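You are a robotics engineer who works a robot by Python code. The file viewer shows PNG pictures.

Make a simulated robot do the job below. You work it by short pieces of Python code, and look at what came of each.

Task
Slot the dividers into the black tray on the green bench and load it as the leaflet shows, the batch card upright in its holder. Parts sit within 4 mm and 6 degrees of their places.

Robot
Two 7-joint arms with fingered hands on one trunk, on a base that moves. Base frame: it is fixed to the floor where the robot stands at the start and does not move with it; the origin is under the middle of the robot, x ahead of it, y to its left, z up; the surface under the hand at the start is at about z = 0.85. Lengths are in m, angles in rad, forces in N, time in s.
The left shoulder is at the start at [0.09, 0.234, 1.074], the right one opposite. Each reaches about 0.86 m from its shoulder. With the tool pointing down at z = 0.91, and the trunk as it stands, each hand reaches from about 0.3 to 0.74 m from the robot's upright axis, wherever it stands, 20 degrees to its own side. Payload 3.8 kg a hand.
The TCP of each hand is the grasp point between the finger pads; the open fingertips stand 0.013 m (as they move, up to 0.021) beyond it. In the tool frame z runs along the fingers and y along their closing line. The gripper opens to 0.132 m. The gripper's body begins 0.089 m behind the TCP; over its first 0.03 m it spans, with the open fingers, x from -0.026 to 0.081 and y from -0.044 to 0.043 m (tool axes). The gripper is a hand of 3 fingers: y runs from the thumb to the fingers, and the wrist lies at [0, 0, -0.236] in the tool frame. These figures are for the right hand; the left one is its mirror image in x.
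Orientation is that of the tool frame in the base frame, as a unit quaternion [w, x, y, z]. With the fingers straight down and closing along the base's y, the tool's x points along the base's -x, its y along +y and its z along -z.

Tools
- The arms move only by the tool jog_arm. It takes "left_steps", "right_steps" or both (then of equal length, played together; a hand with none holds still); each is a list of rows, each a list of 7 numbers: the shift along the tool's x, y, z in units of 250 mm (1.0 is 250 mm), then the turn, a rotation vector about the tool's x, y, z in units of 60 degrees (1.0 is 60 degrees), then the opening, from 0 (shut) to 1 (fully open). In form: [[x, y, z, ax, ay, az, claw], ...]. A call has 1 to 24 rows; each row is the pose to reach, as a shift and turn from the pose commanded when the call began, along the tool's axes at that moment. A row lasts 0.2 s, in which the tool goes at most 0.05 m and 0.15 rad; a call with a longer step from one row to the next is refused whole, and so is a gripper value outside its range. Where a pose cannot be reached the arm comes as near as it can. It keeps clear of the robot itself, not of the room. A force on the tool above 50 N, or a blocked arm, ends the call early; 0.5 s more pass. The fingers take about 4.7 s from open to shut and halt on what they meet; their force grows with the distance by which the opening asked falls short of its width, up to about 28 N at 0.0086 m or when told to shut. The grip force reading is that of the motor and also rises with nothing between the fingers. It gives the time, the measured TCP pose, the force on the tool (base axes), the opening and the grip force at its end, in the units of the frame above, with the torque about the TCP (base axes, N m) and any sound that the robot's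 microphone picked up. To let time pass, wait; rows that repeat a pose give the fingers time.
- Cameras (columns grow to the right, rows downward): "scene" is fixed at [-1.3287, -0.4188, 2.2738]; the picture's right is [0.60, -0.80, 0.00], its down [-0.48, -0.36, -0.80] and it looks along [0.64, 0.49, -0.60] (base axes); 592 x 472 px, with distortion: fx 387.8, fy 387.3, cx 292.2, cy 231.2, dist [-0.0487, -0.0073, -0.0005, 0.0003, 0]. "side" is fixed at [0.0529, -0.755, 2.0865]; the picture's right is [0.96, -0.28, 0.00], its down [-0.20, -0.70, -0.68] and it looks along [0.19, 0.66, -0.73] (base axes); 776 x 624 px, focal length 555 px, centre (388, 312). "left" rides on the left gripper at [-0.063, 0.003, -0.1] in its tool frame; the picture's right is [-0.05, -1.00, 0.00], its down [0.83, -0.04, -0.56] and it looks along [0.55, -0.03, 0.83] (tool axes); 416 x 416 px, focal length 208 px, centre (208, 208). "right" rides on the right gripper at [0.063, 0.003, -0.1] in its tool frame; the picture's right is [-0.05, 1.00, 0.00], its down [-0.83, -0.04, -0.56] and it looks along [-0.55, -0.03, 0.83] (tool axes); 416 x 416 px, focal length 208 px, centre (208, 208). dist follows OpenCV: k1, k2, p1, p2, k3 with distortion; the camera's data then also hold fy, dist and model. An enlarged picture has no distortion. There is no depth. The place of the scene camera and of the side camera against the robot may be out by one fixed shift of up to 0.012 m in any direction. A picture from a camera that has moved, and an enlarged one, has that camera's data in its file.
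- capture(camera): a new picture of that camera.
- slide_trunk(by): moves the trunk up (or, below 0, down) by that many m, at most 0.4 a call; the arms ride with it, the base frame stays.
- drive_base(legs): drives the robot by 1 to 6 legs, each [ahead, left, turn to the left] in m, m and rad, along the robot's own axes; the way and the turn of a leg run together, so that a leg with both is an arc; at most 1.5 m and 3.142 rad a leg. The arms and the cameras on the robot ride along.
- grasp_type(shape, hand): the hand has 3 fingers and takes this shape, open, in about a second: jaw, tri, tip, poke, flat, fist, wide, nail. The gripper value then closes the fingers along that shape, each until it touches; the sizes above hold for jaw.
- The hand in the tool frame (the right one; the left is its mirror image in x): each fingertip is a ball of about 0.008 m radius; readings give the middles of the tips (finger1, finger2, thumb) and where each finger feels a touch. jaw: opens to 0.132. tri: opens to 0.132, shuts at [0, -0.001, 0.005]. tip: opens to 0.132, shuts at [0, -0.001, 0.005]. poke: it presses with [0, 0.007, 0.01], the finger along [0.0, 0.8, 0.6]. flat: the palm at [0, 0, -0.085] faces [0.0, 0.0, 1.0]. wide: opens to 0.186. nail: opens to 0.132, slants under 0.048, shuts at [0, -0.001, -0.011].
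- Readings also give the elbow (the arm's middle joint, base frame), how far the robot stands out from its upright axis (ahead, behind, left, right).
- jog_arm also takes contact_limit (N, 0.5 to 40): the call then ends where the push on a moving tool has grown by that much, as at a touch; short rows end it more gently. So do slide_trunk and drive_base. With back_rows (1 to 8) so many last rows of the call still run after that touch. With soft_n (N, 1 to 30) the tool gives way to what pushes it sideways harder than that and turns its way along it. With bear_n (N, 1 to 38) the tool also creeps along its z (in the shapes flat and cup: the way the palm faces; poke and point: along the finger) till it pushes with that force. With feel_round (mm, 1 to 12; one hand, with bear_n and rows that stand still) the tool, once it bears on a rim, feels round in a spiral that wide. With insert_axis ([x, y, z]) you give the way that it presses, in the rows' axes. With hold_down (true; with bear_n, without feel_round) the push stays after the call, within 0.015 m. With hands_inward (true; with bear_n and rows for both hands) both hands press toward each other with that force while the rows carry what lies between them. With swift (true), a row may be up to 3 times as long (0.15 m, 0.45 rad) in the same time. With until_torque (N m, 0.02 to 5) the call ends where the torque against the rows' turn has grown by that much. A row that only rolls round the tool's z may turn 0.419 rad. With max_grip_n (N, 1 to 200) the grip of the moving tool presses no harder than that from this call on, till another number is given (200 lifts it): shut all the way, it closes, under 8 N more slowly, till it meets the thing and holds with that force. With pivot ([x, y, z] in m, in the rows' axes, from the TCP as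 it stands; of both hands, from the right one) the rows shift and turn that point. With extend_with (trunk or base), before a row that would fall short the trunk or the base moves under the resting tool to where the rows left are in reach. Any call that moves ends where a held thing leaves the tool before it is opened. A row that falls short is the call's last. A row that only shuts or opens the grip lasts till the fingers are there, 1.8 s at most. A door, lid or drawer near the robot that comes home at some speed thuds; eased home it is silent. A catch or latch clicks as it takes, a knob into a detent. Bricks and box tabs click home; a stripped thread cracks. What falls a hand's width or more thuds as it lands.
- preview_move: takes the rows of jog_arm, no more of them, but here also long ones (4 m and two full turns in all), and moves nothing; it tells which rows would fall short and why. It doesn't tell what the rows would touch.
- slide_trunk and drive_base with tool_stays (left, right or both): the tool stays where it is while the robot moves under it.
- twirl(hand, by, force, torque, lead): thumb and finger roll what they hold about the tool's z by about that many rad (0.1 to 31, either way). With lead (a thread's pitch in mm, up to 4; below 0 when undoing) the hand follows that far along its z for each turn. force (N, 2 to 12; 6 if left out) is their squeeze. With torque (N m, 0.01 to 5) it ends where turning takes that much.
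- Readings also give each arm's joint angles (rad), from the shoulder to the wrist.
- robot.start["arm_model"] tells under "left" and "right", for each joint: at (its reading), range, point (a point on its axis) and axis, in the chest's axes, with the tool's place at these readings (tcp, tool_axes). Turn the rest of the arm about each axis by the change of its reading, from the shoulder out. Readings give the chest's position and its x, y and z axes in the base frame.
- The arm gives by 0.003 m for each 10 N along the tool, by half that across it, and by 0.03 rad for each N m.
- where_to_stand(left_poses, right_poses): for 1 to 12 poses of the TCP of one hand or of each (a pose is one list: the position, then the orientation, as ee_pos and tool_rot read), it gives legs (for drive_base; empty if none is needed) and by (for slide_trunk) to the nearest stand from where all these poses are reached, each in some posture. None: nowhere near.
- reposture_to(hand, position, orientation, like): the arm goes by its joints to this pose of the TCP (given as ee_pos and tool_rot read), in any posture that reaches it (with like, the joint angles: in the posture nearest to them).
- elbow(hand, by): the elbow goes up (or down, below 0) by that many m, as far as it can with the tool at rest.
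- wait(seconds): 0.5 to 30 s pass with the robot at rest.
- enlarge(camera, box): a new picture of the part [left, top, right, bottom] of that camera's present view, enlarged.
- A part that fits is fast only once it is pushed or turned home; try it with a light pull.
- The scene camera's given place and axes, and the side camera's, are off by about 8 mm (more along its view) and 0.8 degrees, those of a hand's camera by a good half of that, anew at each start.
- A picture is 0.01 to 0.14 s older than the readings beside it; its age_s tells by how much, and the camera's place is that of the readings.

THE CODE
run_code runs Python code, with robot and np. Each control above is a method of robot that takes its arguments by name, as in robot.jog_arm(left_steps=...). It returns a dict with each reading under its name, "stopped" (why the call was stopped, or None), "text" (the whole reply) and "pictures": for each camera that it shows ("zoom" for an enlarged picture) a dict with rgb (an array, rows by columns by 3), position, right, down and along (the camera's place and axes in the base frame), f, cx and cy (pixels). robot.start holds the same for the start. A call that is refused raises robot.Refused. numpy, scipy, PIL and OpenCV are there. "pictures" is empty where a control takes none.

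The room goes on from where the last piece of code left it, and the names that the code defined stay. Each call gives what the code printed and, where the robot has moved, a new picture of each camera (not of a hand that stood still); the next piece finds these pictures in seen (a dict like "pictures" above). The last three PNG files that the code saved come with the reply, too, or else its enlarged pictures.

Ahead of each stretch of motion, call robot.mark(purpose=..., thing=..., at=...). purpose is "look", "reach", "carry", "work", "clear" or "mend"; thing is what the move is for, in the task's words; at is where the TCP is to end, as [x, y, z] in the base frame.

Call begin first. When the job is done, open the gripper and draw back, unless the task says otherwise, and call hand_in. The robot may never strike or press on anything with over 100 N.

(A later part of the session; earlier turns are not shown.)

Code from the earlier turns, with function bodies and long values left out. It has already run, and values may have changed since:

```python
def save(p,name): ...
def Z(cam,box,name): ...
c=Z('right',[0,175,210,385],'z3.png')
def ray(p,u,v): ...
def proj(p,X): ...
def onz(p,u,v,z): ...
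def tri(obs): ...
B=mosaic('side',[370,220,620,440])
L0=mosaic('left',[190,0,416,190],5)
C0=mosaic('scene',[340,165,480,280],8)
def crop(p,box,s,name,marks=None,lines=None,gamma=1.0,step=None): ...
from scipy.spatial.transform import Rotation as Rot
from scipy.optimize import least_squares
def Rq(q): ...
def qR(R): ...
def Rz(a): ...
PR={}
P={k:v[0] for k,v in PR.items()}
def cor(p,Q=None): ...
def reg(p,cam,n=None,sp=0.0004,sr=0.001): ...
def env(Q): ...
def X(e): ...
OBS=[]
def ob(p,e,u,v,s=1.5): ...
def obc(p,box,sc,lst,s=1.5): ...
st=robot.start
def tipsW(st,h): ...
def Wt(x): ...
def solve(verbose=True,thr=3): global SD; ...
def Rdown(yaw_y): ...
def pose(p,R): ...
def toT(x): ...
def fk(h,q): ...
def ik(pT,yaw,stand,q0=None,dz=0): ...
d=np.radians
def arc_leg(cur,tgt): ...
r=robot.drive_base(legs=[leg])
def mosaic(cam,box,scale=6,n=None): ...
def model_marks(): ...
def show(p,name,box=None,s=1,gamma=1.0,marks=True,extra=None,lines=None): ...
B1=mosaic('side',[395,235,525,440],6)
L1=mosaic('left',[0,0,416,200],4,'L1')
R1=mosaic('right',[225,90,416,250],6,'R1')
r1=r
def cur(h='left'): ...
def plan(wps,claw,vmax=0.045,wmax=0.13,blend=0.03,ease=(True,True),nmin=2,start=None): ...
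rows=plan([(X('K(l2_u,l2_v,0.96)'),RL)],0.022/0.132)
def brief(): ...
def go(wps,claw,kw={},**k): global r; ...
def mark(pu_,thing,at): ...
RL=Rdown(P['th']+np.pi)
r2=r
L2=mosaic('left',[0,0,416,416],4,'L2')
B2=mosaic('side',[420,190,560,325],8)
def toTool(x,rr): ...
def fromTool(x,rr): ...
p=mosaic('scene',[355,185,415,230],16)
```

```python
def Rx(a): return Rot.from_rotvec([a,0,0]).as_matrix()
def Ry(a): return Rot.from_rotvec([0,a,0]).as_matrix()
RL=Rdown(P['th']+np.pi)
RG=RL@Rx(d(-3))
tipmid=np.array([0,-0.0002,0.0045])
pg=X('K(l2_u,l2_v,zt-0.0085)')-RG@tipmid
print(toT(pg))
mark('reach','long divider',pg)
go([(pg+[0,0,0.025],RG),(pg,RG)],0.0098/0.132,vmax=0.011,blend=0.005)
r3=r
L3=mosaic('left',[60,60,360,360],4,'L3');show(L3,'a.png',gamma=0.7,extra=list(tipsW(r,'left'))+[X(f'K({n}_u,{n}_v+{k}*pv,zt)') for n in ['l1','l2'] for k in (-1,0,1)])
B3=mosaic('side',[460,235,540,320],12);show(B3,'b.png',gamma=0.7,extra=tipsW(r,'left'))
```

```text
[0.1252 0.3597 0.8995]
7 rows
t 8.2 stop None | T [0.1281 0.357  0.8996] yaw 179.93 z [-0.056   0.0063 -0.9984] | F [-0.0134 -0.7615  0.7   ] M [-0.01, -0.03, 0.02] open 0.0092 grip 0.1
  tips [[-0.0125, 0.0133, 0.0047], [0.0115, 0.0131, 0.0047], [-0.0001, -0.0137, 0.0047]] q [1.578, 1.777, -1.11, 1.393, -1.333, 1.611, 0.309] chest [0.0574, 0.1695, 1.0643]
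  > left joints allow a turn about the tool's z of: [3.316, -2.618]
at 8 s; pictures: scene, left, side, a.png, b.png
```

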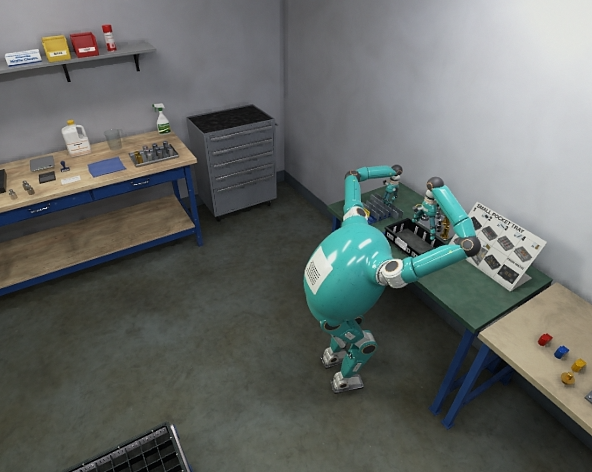

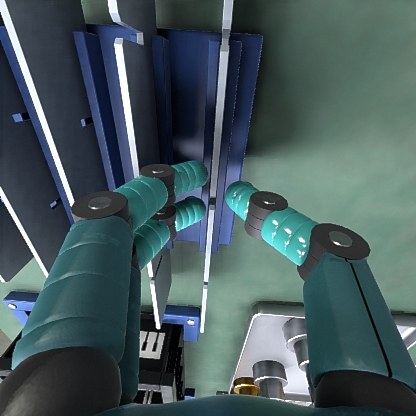

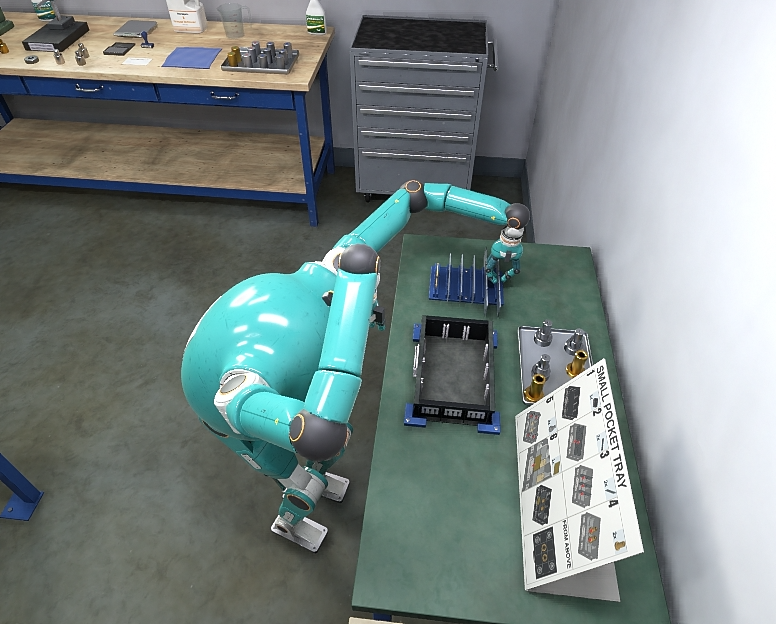

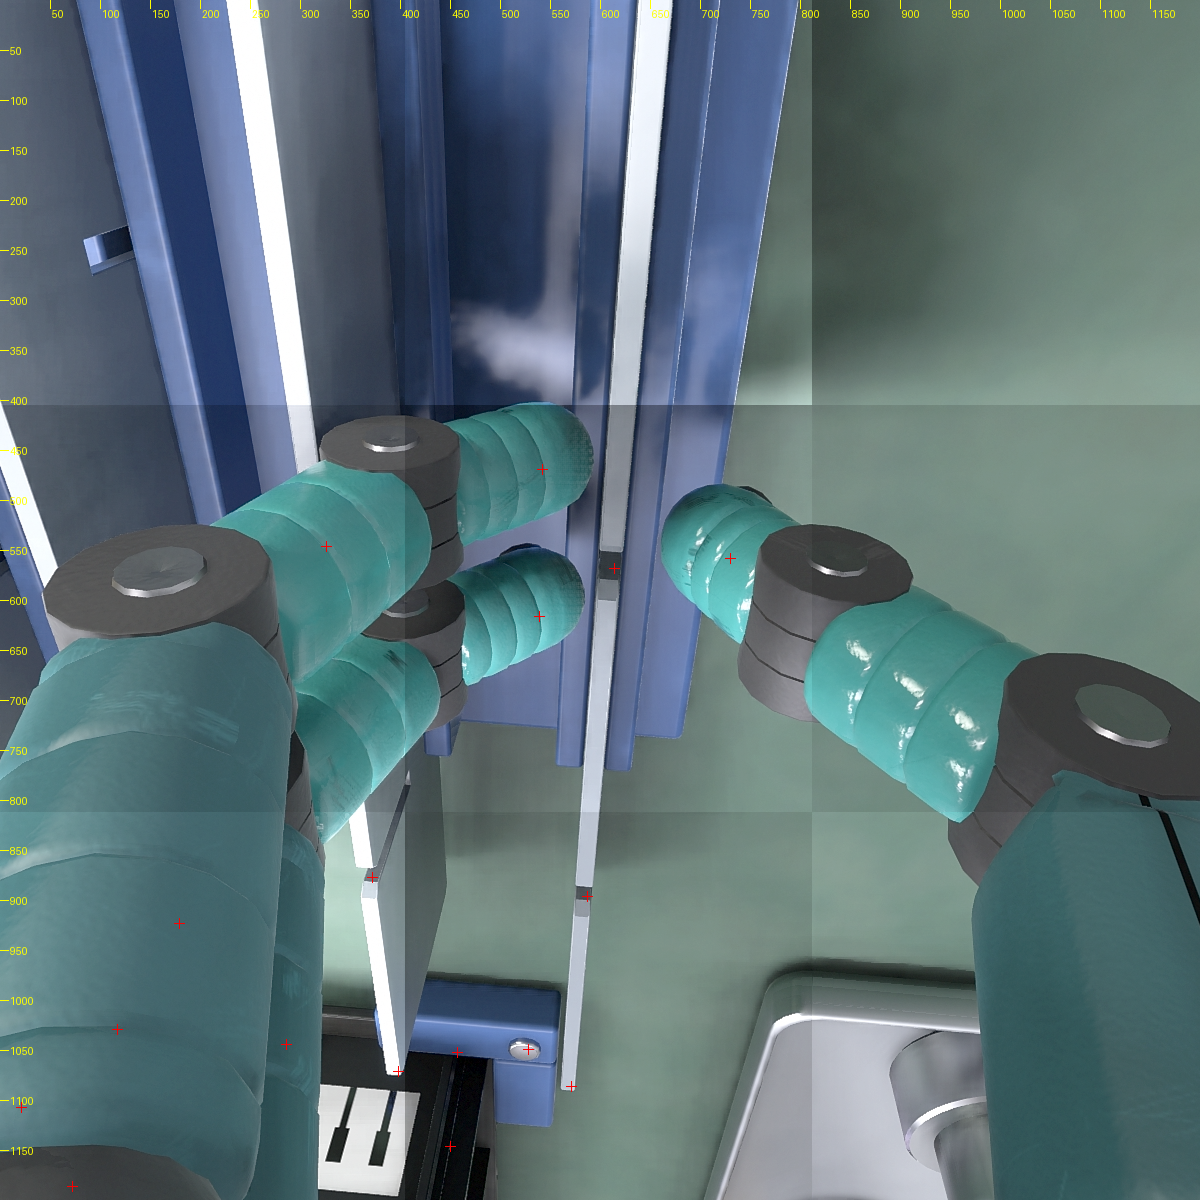

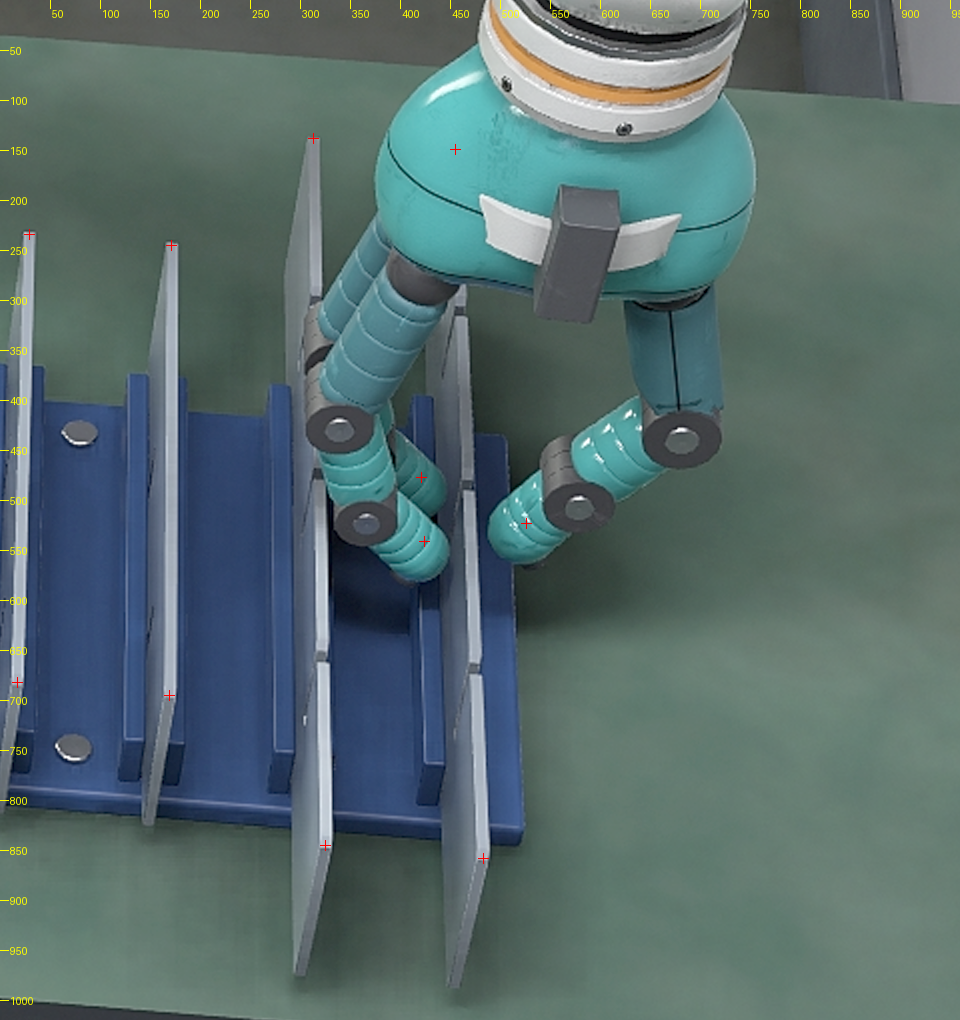

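```python
MOUNT=None
def toolpose(rr):
    return np.array(rr['left_ee_pos']),Rq(rr['left_tool_rot'])
for rr,p in [(st,L0),(r1,L1),(r2,L2),(r3,L3)]:
    pos,R=toolpose(rr);q=rr['pictures']['left']
    print(R.T@(p['position']-pos),R.T@p['along'],R.T@p['right'],'| same as call picture',p['position']-q['position'],p['along']-q['along'])
c=robot.capture(camera='left');print(c['text'])
obc(L3,(0,0),1,[('K(l2_u,l2_v,zt)',609.5,575),('K(l2_u,l2_v-pv,zt)',583,901),('K(l2_u,l2_v-Ll,zt)',568,1089),('K(l1_u,l1_v-pv,zt)',367,882),('K(l1_u,l1_v-Ll,zt)',393,1074),('T(su,sv,zs)',524,1050)],1.5)
solve(False)
for n in ['L0','L1','L2','L3']: print(n,[round(P[f'{n}_{a}{i}']*1000,2) for a in 'pr' for i in range(3)])
print(toT(r2['left_ee_pos']),toT(r3['left_ee_pos']),toT(X('K(l2_u,l2_v,zt)')),toTool(X('K(l2_u,l2_v,zt)'),r3))
for rr in (st,r1,r2,r3):
    p_,R_,_=fk('left',rr['left_joint angles']);C_=np.array(rr['chest axes']).T
    print(np.array(rr['chest position'])+C_@p_-rr['left_ee_pos'])
```

```text
[-0.0639  0.0012 -0.1004] [ 0.5542 -0.0294  0.8319] [-0.0512 -0.9987 -0.0011] | same as call picture [0. 0. 0.] [0. 0. 0.]
Traceback (most recent call last):
  File "code16", line 6, in <module>
    pos,R=toolpose(rr);q=rr['pictures']['left']
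                         ~~~~~~~~~~~~~~^^^^^^^^
KeyError: 'left'
at 8 s; pictures: none, as the robot has not moved
```

```python
for rr,p in [(st,L0),(r1,L1),(r2,L2),(r3,L3)]:
    pos,R=toolpose(rr);q=rr['pictures'].get('left',p)
    print(R.T@(p['position']-pos),R.T@p['along'],R.T@p['right'],'| same as call picture',p['position']-q['position'],p['along']-q['along'])
c=robot.capture(camera='left');print(c['text'])
obc(L3,(0,0),1,[('K(l2_u,l2_v,zt)',609.5,575),('K(l2_u,l2_v-pv,zt)',583,901),('K(l2_u,l2_v-Ll,zt)',568,1089),('K(l1_u,l1_v-pv,zt)',367,882),('K(l1_u,l1_v-Ll,zt)',393,1074),('T(su,sv,zs)',524,1050)],1.5)
solve(False)
for n in ['L0','L1','L2','L3']: print(n,[round(P[f'{n}_{a}{i}']*1000,2) for a in 'pr' for i in range(3)])
print(toT(r2['left_ee_pos']),toT(r3['left_ee_pos']),toT(X('K(l2_u,l2_v,zt)')),toTool(X('K(l2_u,l2_v,zt)'),r3))
for rr in (st,r1,r2,r3):
    p_,R_,_=fk('left',rr['left_joint angles']);C_=np.array(rr['chest axes']).T
    print(np.array(rr['chest position'])+C_@p_-rr['left_ee_pos'])
```

```text
[-0.0639  0.0012 -0.1004] [ 0.5542 -0.0294  0.8319] [-0.0512 -0.9987 -0.0011] | same as call picture [0. 0. 0.] [0. 0. 0.]
[-0.0624  0.0042 -0.0997] [ 0.5534 -0.0281  0.8324] [-0.0519 -0.9987  0.0009] | same as call picture [0. 0. 0.] [0. 0. 0.]
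[-0.0633  0.0019 -0.1002] [ 0.5548 -0.0285  0.8315] [-0.053  -0.9986  0.0011] | same as call picture [0. 0. 0.] [0. 0. 0.]
[-0.063   0.0041 -0.0991] [ 0.5563 -0.0291  0.8305] [-0.0497 -0.9988 -0.0017] | same as call picture [0. 0. 0.] [0. 0. 0.]
taken
rms 0.5731430419168022
L0 [np.float64(-0.08), np.float64(0.96), np.float64(0.13), np.float64(0.85), np.float64(0.3), np.float64(-0.59)]
L1 [np.float64(-0.23), np.float64(-0.65), np.float64(0.42), np.float64(-0.77), np.float64(0.19), np.float64(1.16)]
L2 [np.float64(-0.41), np.float64(-0.24), np.float64(-0.44), np.float64(0.24), np.float64(0.12), np.float64(-0.89)]
L3 [np.float64(0.37), np.float64(0.15), np.float64(-0.15), np.float64(-0.13), np.float64(-0.19), np.float64(0.58)]
[0.1258 0.3634 0.9475] [0.1282 0.357  0.8996] [0.1252 0.3593 0.9038] [-0.0023  0.0033 -0.004 ]
[ 0.0011 -0.0006  0.0007]
[-0.0005 -0.0007 -0.0006]
[ 0.0003 -0.0012 -0.0019]
[-0.0012 -0.0004 -0.0011]
at 8 s; pictures: none, as the robot has not moved
```

```python
def reg(p,cam,n=None,sp=0.0007,sr=0.0014):
    p['cam']=cam
    if n:
        p['id']=n;PICS[n]=p
        for i in range(3):
            PR[f'{n}_p{i}']=(0,sp);PR[f'{n}_r{i}']=(0,sr)
            P.setdefault(f'{n}_p{i}',0);P.setdefault(f'{n}_r{i}',0)
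PICS={}
for n in ['L0','L1','L2','L3','R0','R1']: reg(globals()[n],globals()[n]['cam'],n)
al=np.array([0.5547,-0.0288,0.8316]);ri=np.array([-0.0515,-0.9987,0]);al/=np.linalg.norm(al);ri-=al*(ri@al);ri/=np.linalg.norm(ri)
MR=np.stack([ri,np.cross(al,ri),al],1);MP=np.array([-0.063,0.003,-0.1])
def vpose(p,Q=None):
    Q=Q or P;n=p['id']
    M=np.stack([p['right'],p['down'],p['along']],1);U,_,Vt=np.linalg.svd(M);M=U@Vt
    M=Rot.from_rotvec([Q[f'{n}_r{i}'] for i in range(3)]).as_matrix()@M
    pos=p['position']+np.array([Q[f'{n}_p{i}'] for i in range(3)])
    R=M@MR.T;return pos-R@MP,R
def env(Q):
    E=dict(Q); E['np']=np
    RT=Rz(Q['th']);RK=Rz(Q['rth']);oT=np.array([Q['tx'],Q['ty'],0]);oK=np.array([Q['rx'],Q['ry'],0]);cache={}
    E['T']=lambda u,v,z: oT+RT@np.array([u,v,z])
    E['K']=lambda u,v,z: oK+RK@np.array([u,v,z])
    E['W']=lambda x,y,z: np.array([x,y,z])
    def H(n,x,y,z):
        if n not in cache: cache[n]=vpose(PICS[n],Q)
        p,R=cache[n];return p+R@np.array([x,y,z])
    E['H']=H
    def G(n,g,x,y,z):
        if g not in cache: cache[g]=(np.array([Q[f'{g}_p{i}'] for i in range(3)]),Rot.from_rotvec([Q[f'{g}_r{i}'] for i in range(3)]).as_matrix())
        p,R=cache[g];return H(n,*(p+R@np.array([x,y,z])))
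    E['G']=G
    return E
solve(False)
def pinfo(p,R):
    Rt=Rz(-P['th'])@R;return f"T {toT(p)} yaw {np.degrees(np.arctan2(Rt[1,1],Rt[0,1]))%360:.2f} z {Rt[:,2]}"
vp=vpose(L3);print('vision',pinfo(*vp))
RL=Rdown(P['th']+np.pi);RG=RL@Rx(d(-3))
pg=X('K(l2_u,l2_v,zt-0.009)')-RG@tipmid;print('aim',toT(pg))
rows=plan([(pg,RG)],0.0098/0.132,start=vp,nmin=1)[-1:]
rows+= [rows[0][:6]+[0.0]]
print(np.array(rows))
mark('reach','long divider',pg)
r=robot.jog_arm(left_steps=rows);brief()
L4=mosaic('left',[100,0,300,360],4,'L4');show(L4,'a.png',gamma=0.7,extra=list(tipsW(r,'left'))+[X(f'K({n}_u,{n}_v+{k}*pv,zt)') for n in ['l1','l2'] for k in (-1,0,1)])
B4=mosaic('side',[460,235,540,320],12);show(B4,'b.png',gamma=0.7,extra=tipsW(r,'left'))
```

```text
rms 0.5539250438471027
vision T [0.1274 0.3576 0.8985] yaw 179.90 z [-0.0541  0.0043 -0.9985]
aim [0.1253 0.3597 0.8992]
[[-0.0084  0.0083 -0.0022  0.0017  0.0041 -0.0016  0.0742]
 [-0.0084  0.0083 -0.0022  0.0017  0.0041 -0.0016  0.    ]]
t 9.3 stop None | T [0.1247 0.3592 0.8982] yaw 179.81 z [-0.0543  0.0053 -0.9985] | F [ 0.3534 -0.0716  0.2   ] M [0.01, 0.0, 0.01] open 0.0 grip 28.2
  tips [[-0.0121, 0.0069, 0.0045], [0.0112, 0.0059, 0.0045], [-0.0003, -0.0075, 0.0037]] q [1.571, 1.785, -1.112, 1.4, -1.328, 1.604, 0.305] chest [0.0574, 0.1695, 1.0643]
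  > left joints allow a turn about the tool's z of: [3.316, -2.618]
at 9 s; pictures: scene, left, side, a.png, b.png
```

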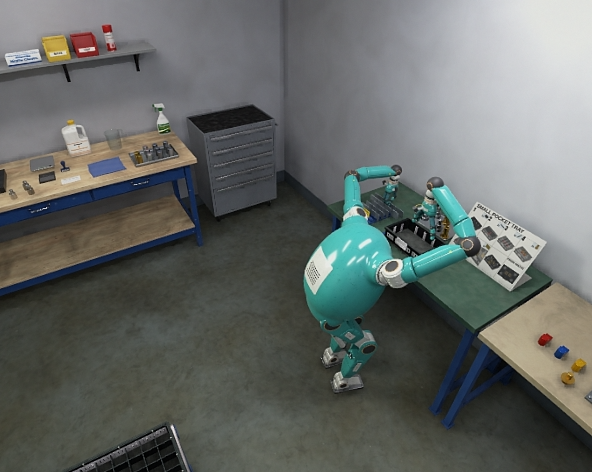

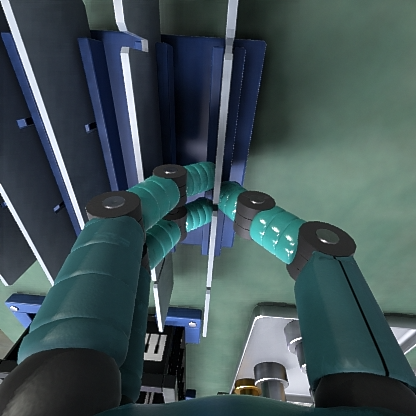

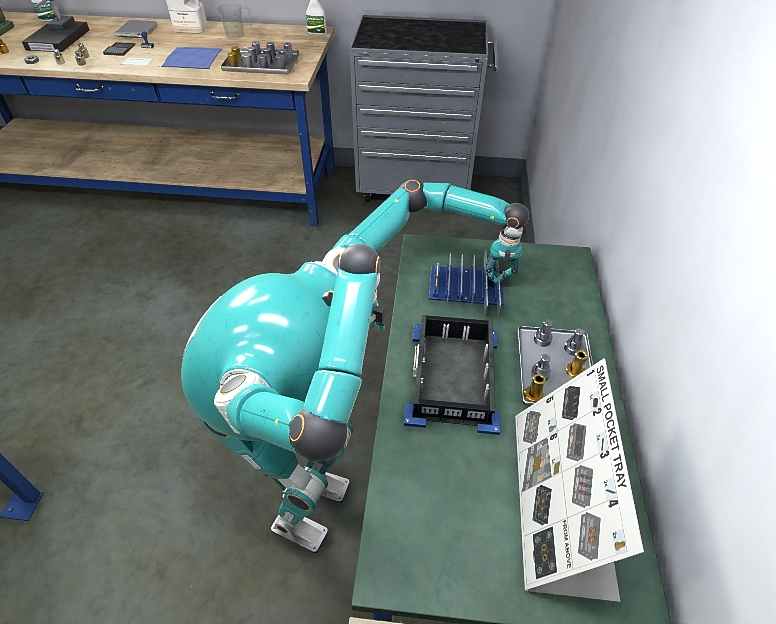

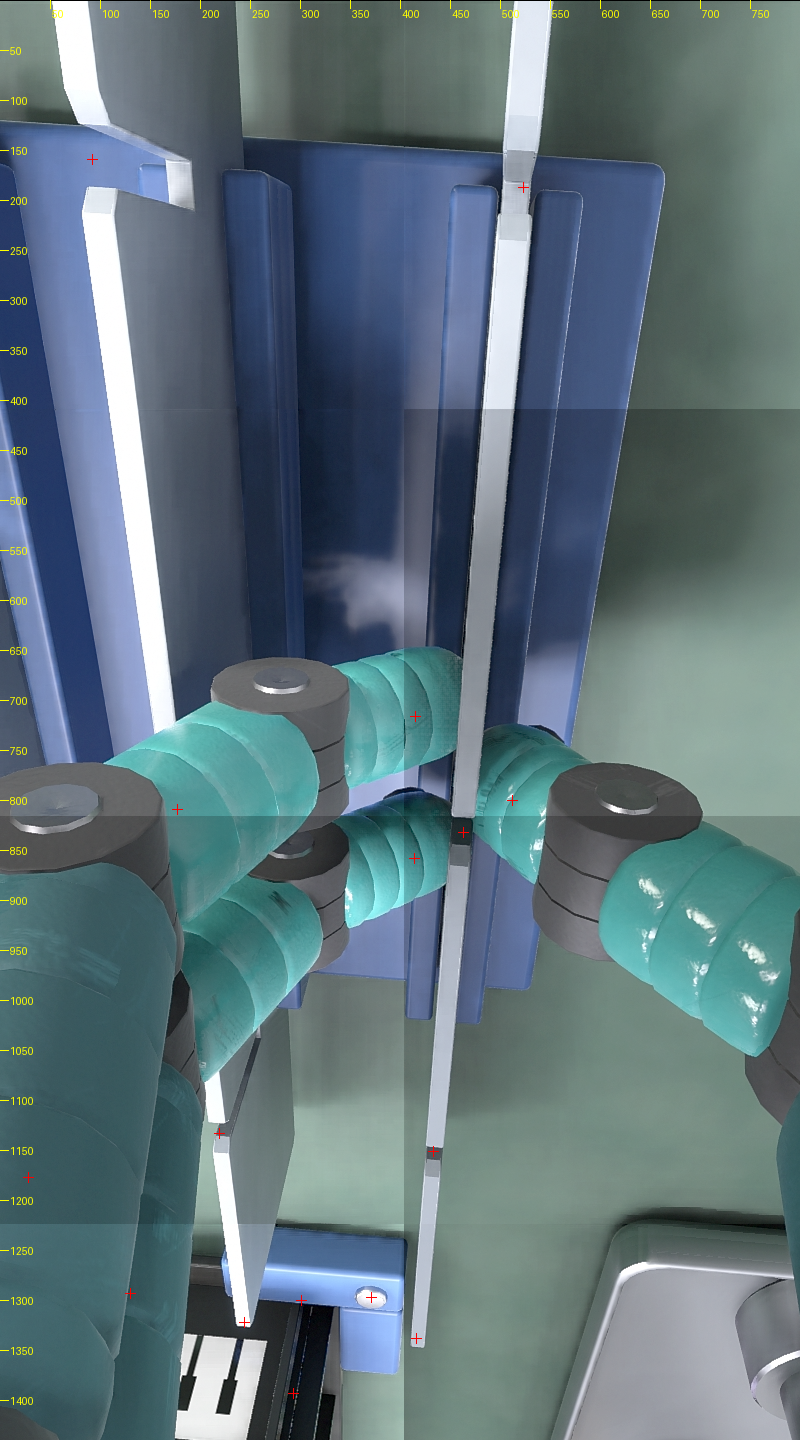

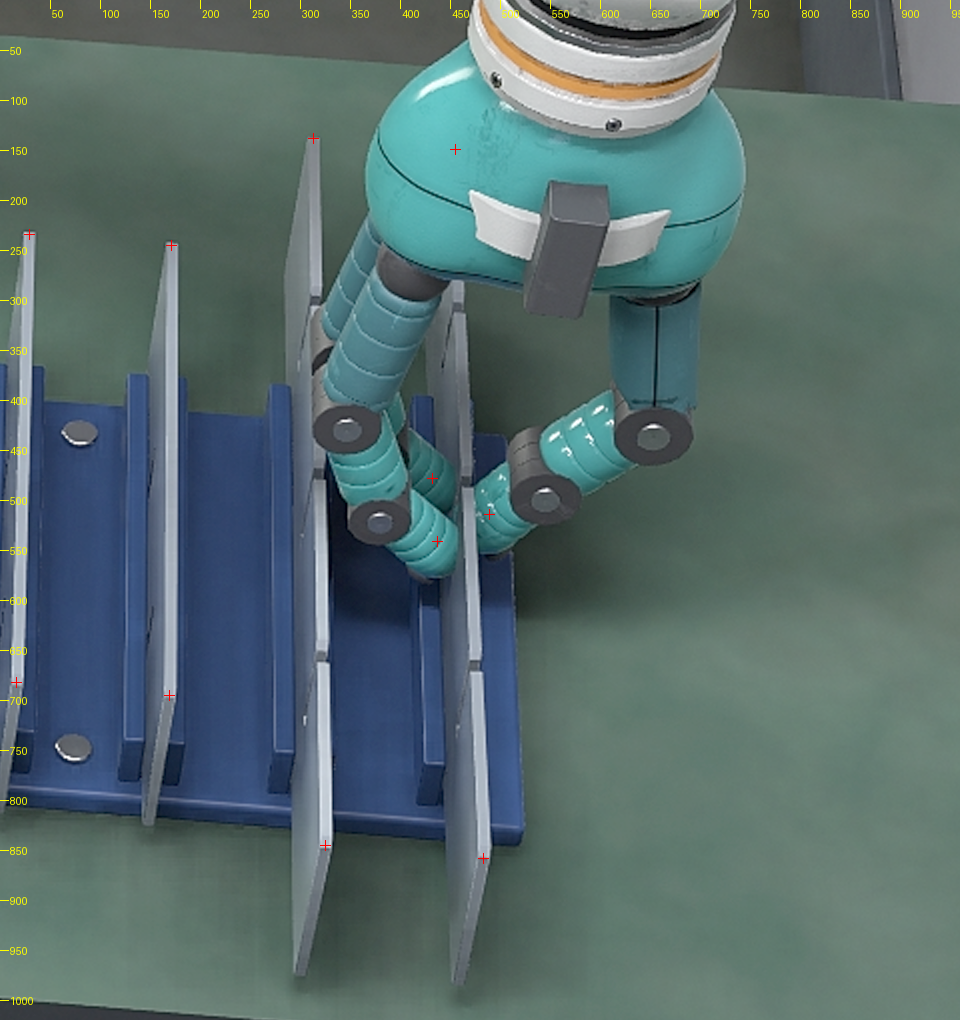

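```python
mark('carry','long divider',X('T(pu,0,0.897)'))
p0=pg.copy()
ph=X('T(pu,0,0.976)')
go([(p0+[0,0,0.093],RG),(ph+[0,0,0.012],RG),(ph,RG)],0.0,vmax=0.03,blend=0.035,start=(pg,RG))
L5=mosaic('left',[100,0,320,400],4,'L5');show(L5,'a.png',gamma=0.7)
B5=mosaic('side',[400,275,520,440],9);show(B5,'b.png',gamma=0.7)
```

```text
18 rows
t 13.4 stop None | T [ 0.029  -0.0005  0.9751] yaw 180.38 z [-0.0516  0.0056 -0.9987] | F [-0.7365 -0.8412 -0.5   ] M [0.0, 0.01, -0.02] open 0.0 grip 28.1
  tips [[-0.0125, 0.0055, 0.0043], [0.0112, 0.0059, 0.0045], [-0.0002, -0.007, 0.0026]] q [2.012, 1.213, -1.068, 1.838, -1.269, 1.813, 1.421] chest [0.0574, 0.1696, 1.0645]
  > left joints allow a turn about the tool's z of: [4.363, -1.571]
at 13 s; pictures: scene, left, side, a.png, b.png
```

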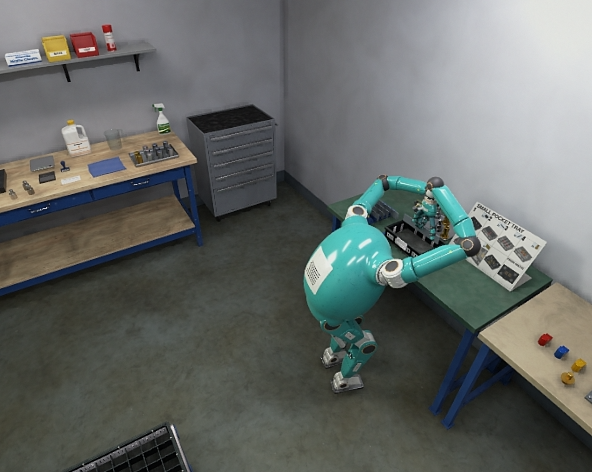

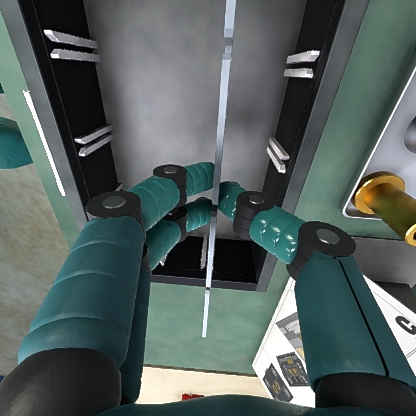

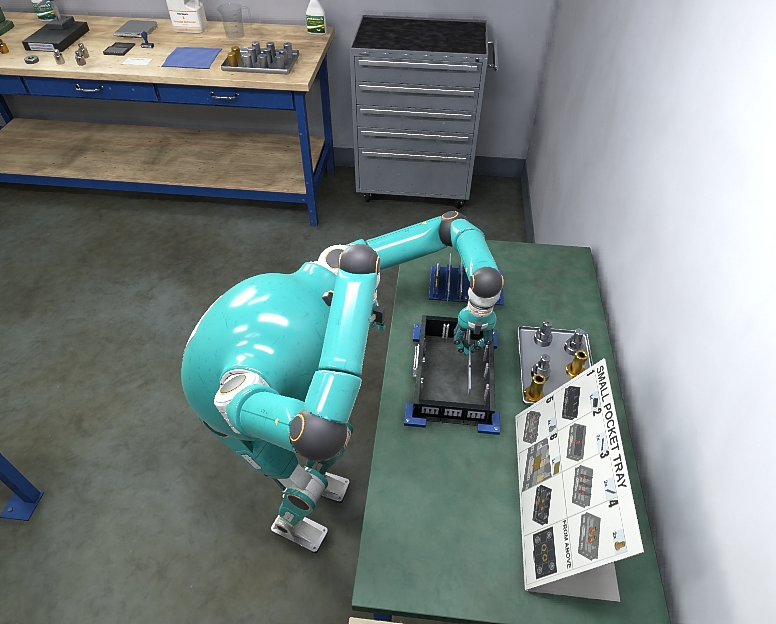

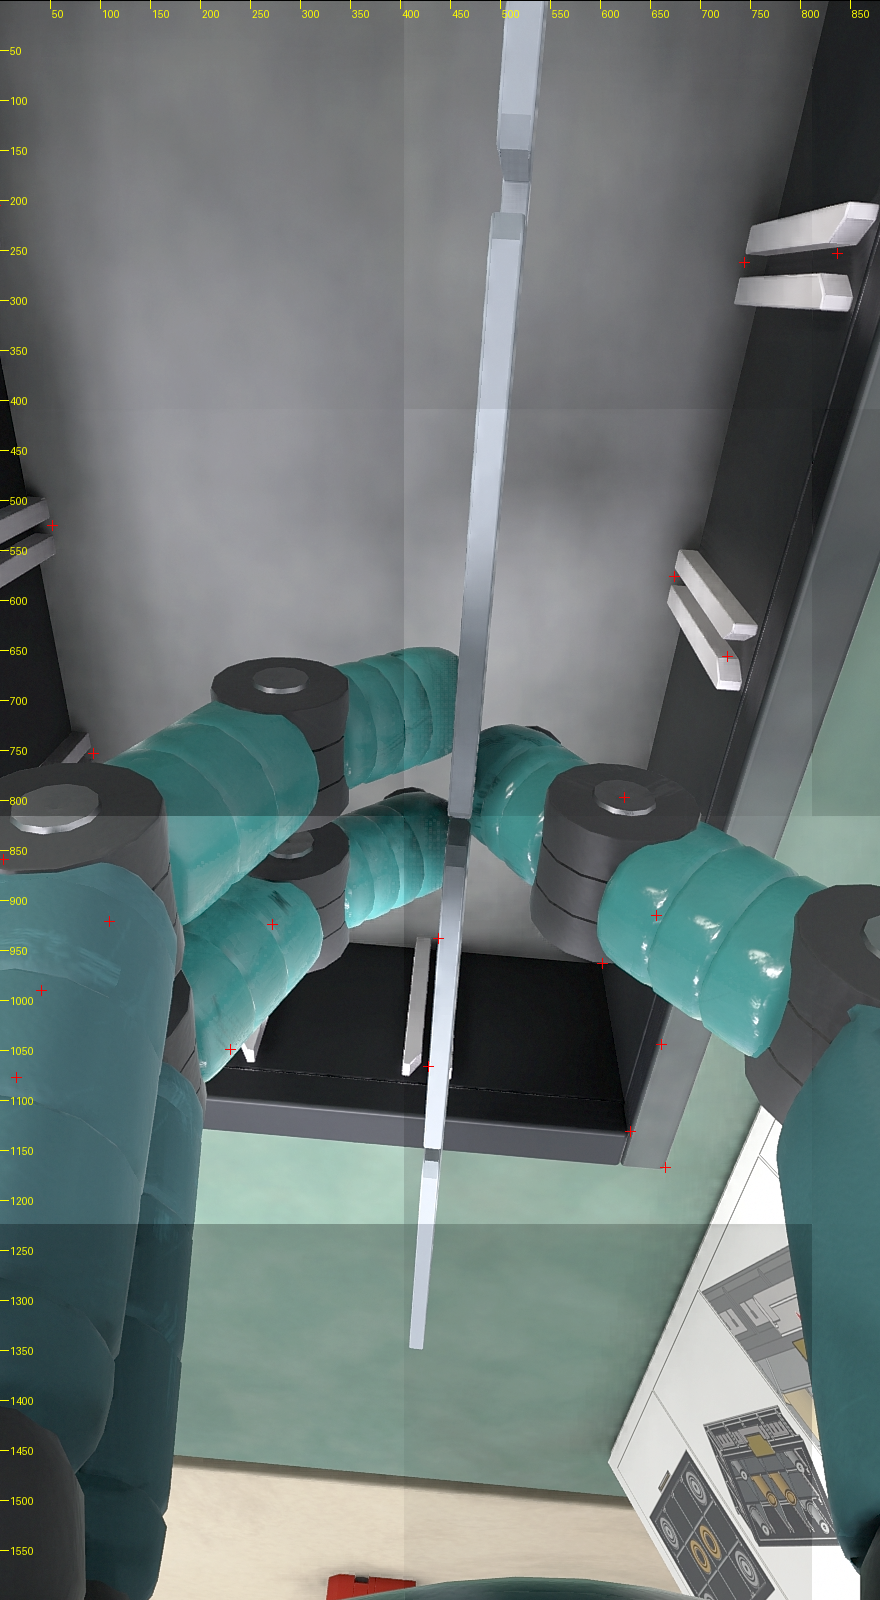

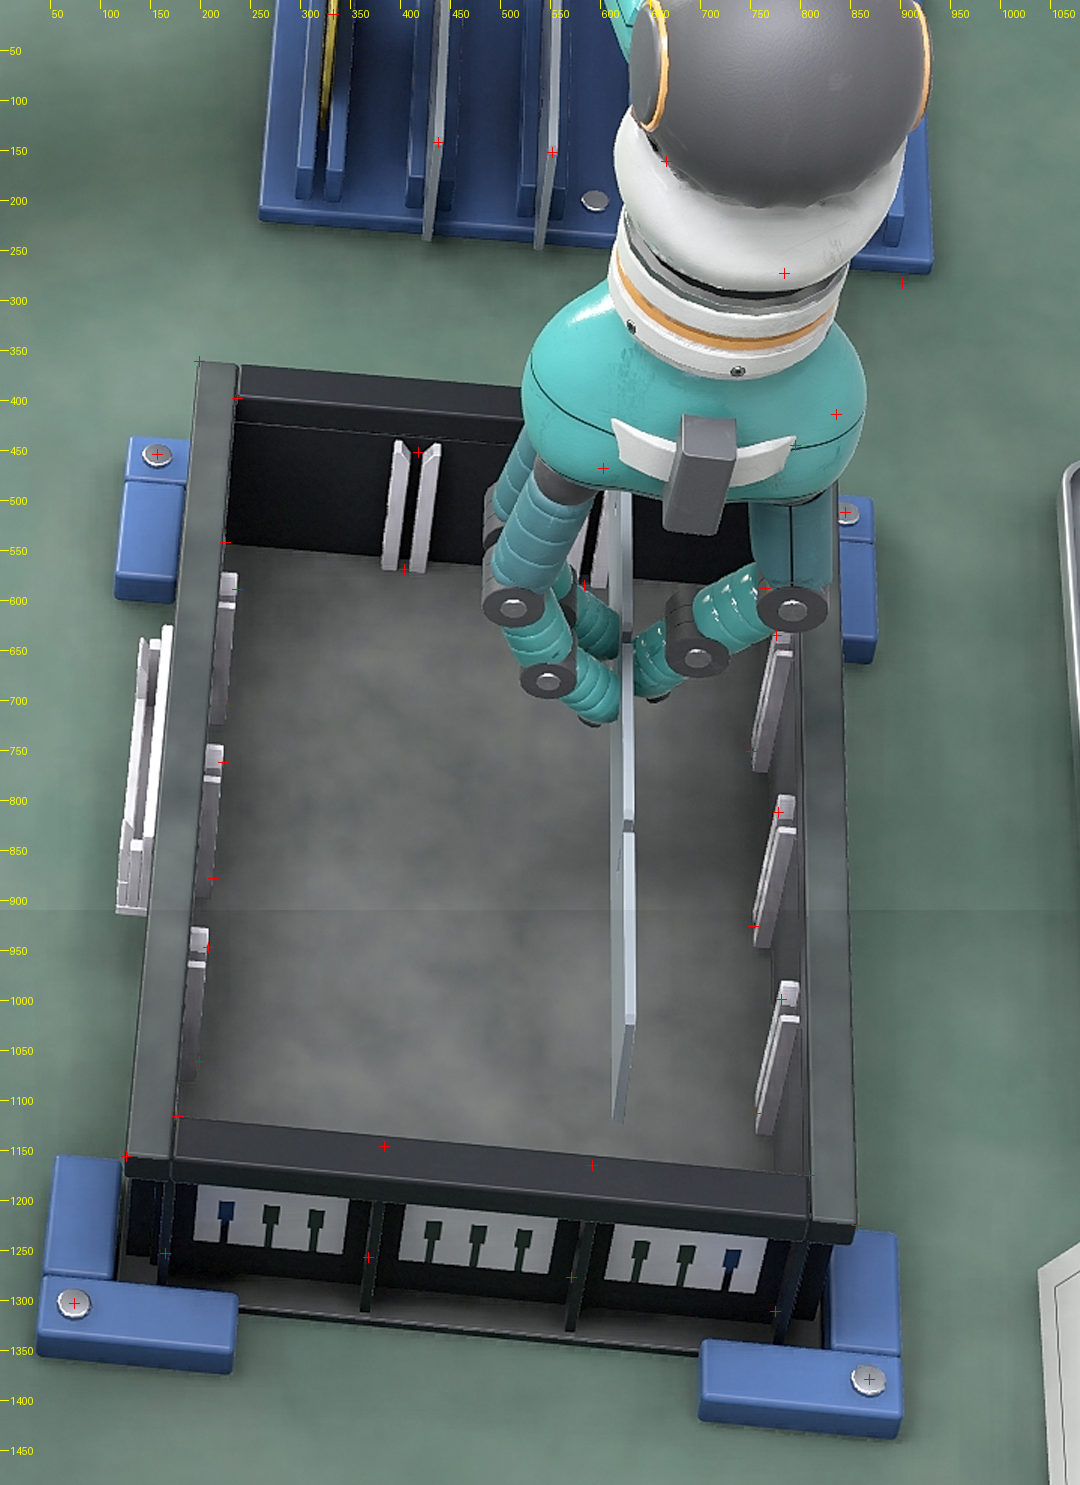

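```python
import re
PR['ch']=(0.002,0.001);P['ch']=0.002
for i,(p,e,c,u,v,s) in enumerate(OBS):
    m=re.match(r'K\((\w+)_u,\w+_v([+-])(L[ls]),(z[tb])\)',e)
    if not m: continue
    n,sg,L_,z_=m.groups()
    if p is C0: a_,b_=.5,.5
    elif (p is B and sg=='-') or p is L1: a_,b_=0,1
    else: a_,b_=1,0
    e=f"K({n}_u,{n}_v{sg}({L_}-{a_}*ch),{z_}{'-' if z_=='zt' else '+'}{b_}*ch)"
    OBS[i]=(p,e,compile(e,'e','eval'),u,v,s)
def newgrip(g,p0=(0,0,-0.005),r0=(0.05,0,0)):
    for i in range(3):
        PR[f'{g}_p{i}']=(p0[i],0.003);PR[f'{g}_r{i}']=(r0[i],0.05);P[f'{g}_p{i}']=p0[i];P[f'{g}_r{i}']=r0[i]
newgrip('g1')
for k,v in dict(w1x=.03,w1y=0,w1z=-.15,w2x=.02,w2y=.025,w2z=-.15,tdx=.012,tdy=-.02,tdz=-.012,fdx=.021,fdy=.022,fdz=-.007,fpx=.021,fpy=.038,fpz=-.037).items(): PR[k]=(v,0.02);P[k]=v
def handobs(Bp,n,w1,w2):
    ob(Bp,f'H("{n}",w1x,w1y,w1z)',*w1,1.5);ob(Bp,f'H("{n}",w2x,w2y,w2z)',*w2,1.5)
handobs(B2,'L2',(730,323),(650,297));handobs(B3,'L3',(625,128.5),(507.5,84.5));handobs(B4,'L4',(613.5,124.5),(496,80));handobs(B5,'L5',(738,371),(631,327))
obc(L4,(0,0),1,[('K(l1_u,l1_v+pv,zt)',89,152),('K(l1_u,l1_v-pv,zt)',219,1137),('K(l1_u,l1_v-Ll+ch,zt)',243,1326),('T(su,sv,zs)',371,1298)])
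obc(L5,(0,0),1,[('G("L5","g1",-pv,0,0)',510,177),('G("L5","g1",0,0,0)',458,841),('G("L5","g1",pv,0,0)',431.5,1163),('G("L5","g1",Ll-ch,0,0)',416,1348),('G("L5","g1",-pv,0,(zt-zb)/2)',515,196),
 ('T(bi-rd,pv,zf)',743,267),('T(bi-rd,0,zf)',673,578),('T(bi,-ai,zf)',603,964),('T(bi,-ai,zr)',621,1164),('T(-bi+rd,0,zf)',50,525),
 ('H("L5",-tdx,tdy,tdz)',624,797),('H("L5",-fdx,fdy,fdz)',280,680),('H("L5",-fpx,fpy,fpz)',55,807)])
obc(B5,(0,0),1,[('G("L5","g1",0,0,0)',627,638),('G("L5","g1",pv,0,0)',628,823),('G("L5","g1",Ll-ch,0,0)',630,1014),('G("L5","g1",Ll,0,ch)',630,1025),('G("L5","g1",Ll,0,zt-zb-ch)',618,1121),
 ('H("L5",tdx,tdy,tdz)',698,658),('H("L5",fdx,fdy,fdz)',548,681.5),('H("L5",fpx,fpy,fpz)',513,608)])
solve()
def gpose(g): return np.array([P[f'{g}_p{i}'] for i in range(3)]),Rot.from_rotvec([P[f'{g}_r{i}'] for i in range(3)]).as_matrix()
def corners(n,g,L_,Hh):
    for x in (-1,1):
        for z in (0,1): print('corner',x,z,toT(X(f'G("{n}","{g}",{x}*{L_},0,{z}*({Hh}))')))
print(pinfo(*vpose(L5)));corners('L5','g1','Ll','zt-zb')
def outline(n,g,L_,Hh,t=0.0015):
    return [[X(f'G("{n}","{g}",{x},{y},{z})') for x,z in [(f'-{L_}+ch',0),(f'{L_}-ch',0),(L_,'ch'),(L_,f'{Hh}-ch'),(f'{L_}-ch',Hh),(f'-{L_}+ch',Hh),(f'-{L_}',f'{Hh}-ch'),(f'-{L_}','ch'),(f'-{L_}+ch',0)]] for y in (t,)]
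C5=mosaic('scene',[380,205,452,265],14);show(C5,'a.png',gamma=0.7,lines=outline('L5','g1','Ll','zt-zb'))
L5w=mosaic('left',[0,0,416,300],4);L5w['id']='L5';show(L5w,'b.png',gamma=0.7)
```

```text
rms 1.158120337870799
  big 172 L5 G("L5","g1",-pv,0,(zt-zb)/2) [-0.5109  4.6006]
  big 176 L5 T(bi,-ai,zr) [  7.8245 -28.2184]
side_p0=0.0028(1.8); side_r0=-0.0015(1.3); side_p1=0.0094(1.9); side_r1=0.0028(1.2); side_p2=-0.0030(3.0); side_r2=-0.0021(1.4); scene_p0=-0.0013(4.7); scene_r0=-0.0133(1.8); scene_p1=0.0009(4.5); scene_r1=0.0050(1.8); scene_p2=-0.0069(4.0); scene_r2=-0.0020(1.8); left_p0=-0.0049(0.6); left_r0=0.0041(1.3); left_p1=0.0013(0.6); left_r1=0.0006(1.4); left_p2=0.0042(0.9); left_r2=-0.0073(1.4); right_p0=-0.0012(1.2); right_r0=0.0015(2.1); right_p1=-0.0026(1.2); right_r1=-0.0008(2.2); right_p2=-0.0049(1.3); right_r2=-0.0025(1.8); tx=0.4819(0.5); ty=0.0600(0.6); th=-0.3892(1.4); zr=0.9214(1.0); A=0.1499(0.3); Bw=0.1000(0.2); ai=0.1354(0.3); bi=0.0870(0.2); zf=0.8514(1.1); zs=0.8624(1.0); su=0.1115(0.2); sv=0.1614(0.3); pv=0.0677(0.2); pu=0.0290(0.2); zrib=0.9088(1.1); rs=0.0050(5.0); rd=0.0050(0.2); rx=0.6462(3.9); ry=0.3818(2.0); rth=-0.3886(1.6); zt=0.9045(1.0); zb=0.8558(1.1); Ll=0.1339(0.3); Ls=0.0860(0.2); zc=0.9112(1.2); Lc=0.0348(0.6); zbr=0.9269(1.4); zst=0.9291(1.1); c_u=-0.0952(4.2); c_v=-0.0001(1.4); s1_u=-0.0570(4.2); s1_v=0.0003(1.3); s2_u=-0.0191(4.2); s2_v=0.0002(1.3); s3_u=0.0189(4.2); s3_v=-0.0000(1.2); l1_u=0.0571(4.2); l1_v=-0.0002(1.2); l2_u=0.0953(4.2); l2_v=-0.0002(1.2); b1_x=0.6629(1.1); b1_y=-0.0612(0.9); b2_x=0.8076(1.3); b2_y=-0.0207(1.1); t1_x=0.7105(0.8); t1_y=-0.0035(0.8); t2_x=0.7730(0.7); t2_y=0.1063(0.9); t3_x=0.8433(1.1); t3_y=0.0534(1.0); t4_x=0.7894(1.7); t4_y=-0.1012(1.1); g1_p0=0.0005(0.3); g1_r0=0.0923(6.3); g1_p1=0.0013(0.6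); g1_r1=0.0012(3.3); g1_p2=-0.0085(1.1); g1_r2=-0.0076(1.8); w1x=0.0282(2.9); w1y=-0.0041(0.9); w1z=-0.1520(2.8); w2x=0.0170(3.0); w2y=0.0237(0.8); w2z=-0.1522(2.8); tdx=0.0090(1.6); tdy=-0.0181(0.9); tdz=-0.0115(2.5); fdx=0.0195(0.7); fdy=0.0235(0.6); fdz=-0.0066(1.6); fpx=0.0201(0.6); fpy=0.0378(0.6); fpz=-0.0371(1.3)
T [0.0301 0.0008 0.9751] yaw 180.46 z [-0.0516  0.0033 -0.9987]
corner -1 0 [0.0272 0.1341 0.9839]
corner -1 1 [0.0292 0.1342 0.9352]
corner 1 0 [ 0.0314 -0.1336  0.9833]
corner 1 1 [ 0.0333 -0.1335  0.9345]
at 13 s; pictures: a.png, b.png
```

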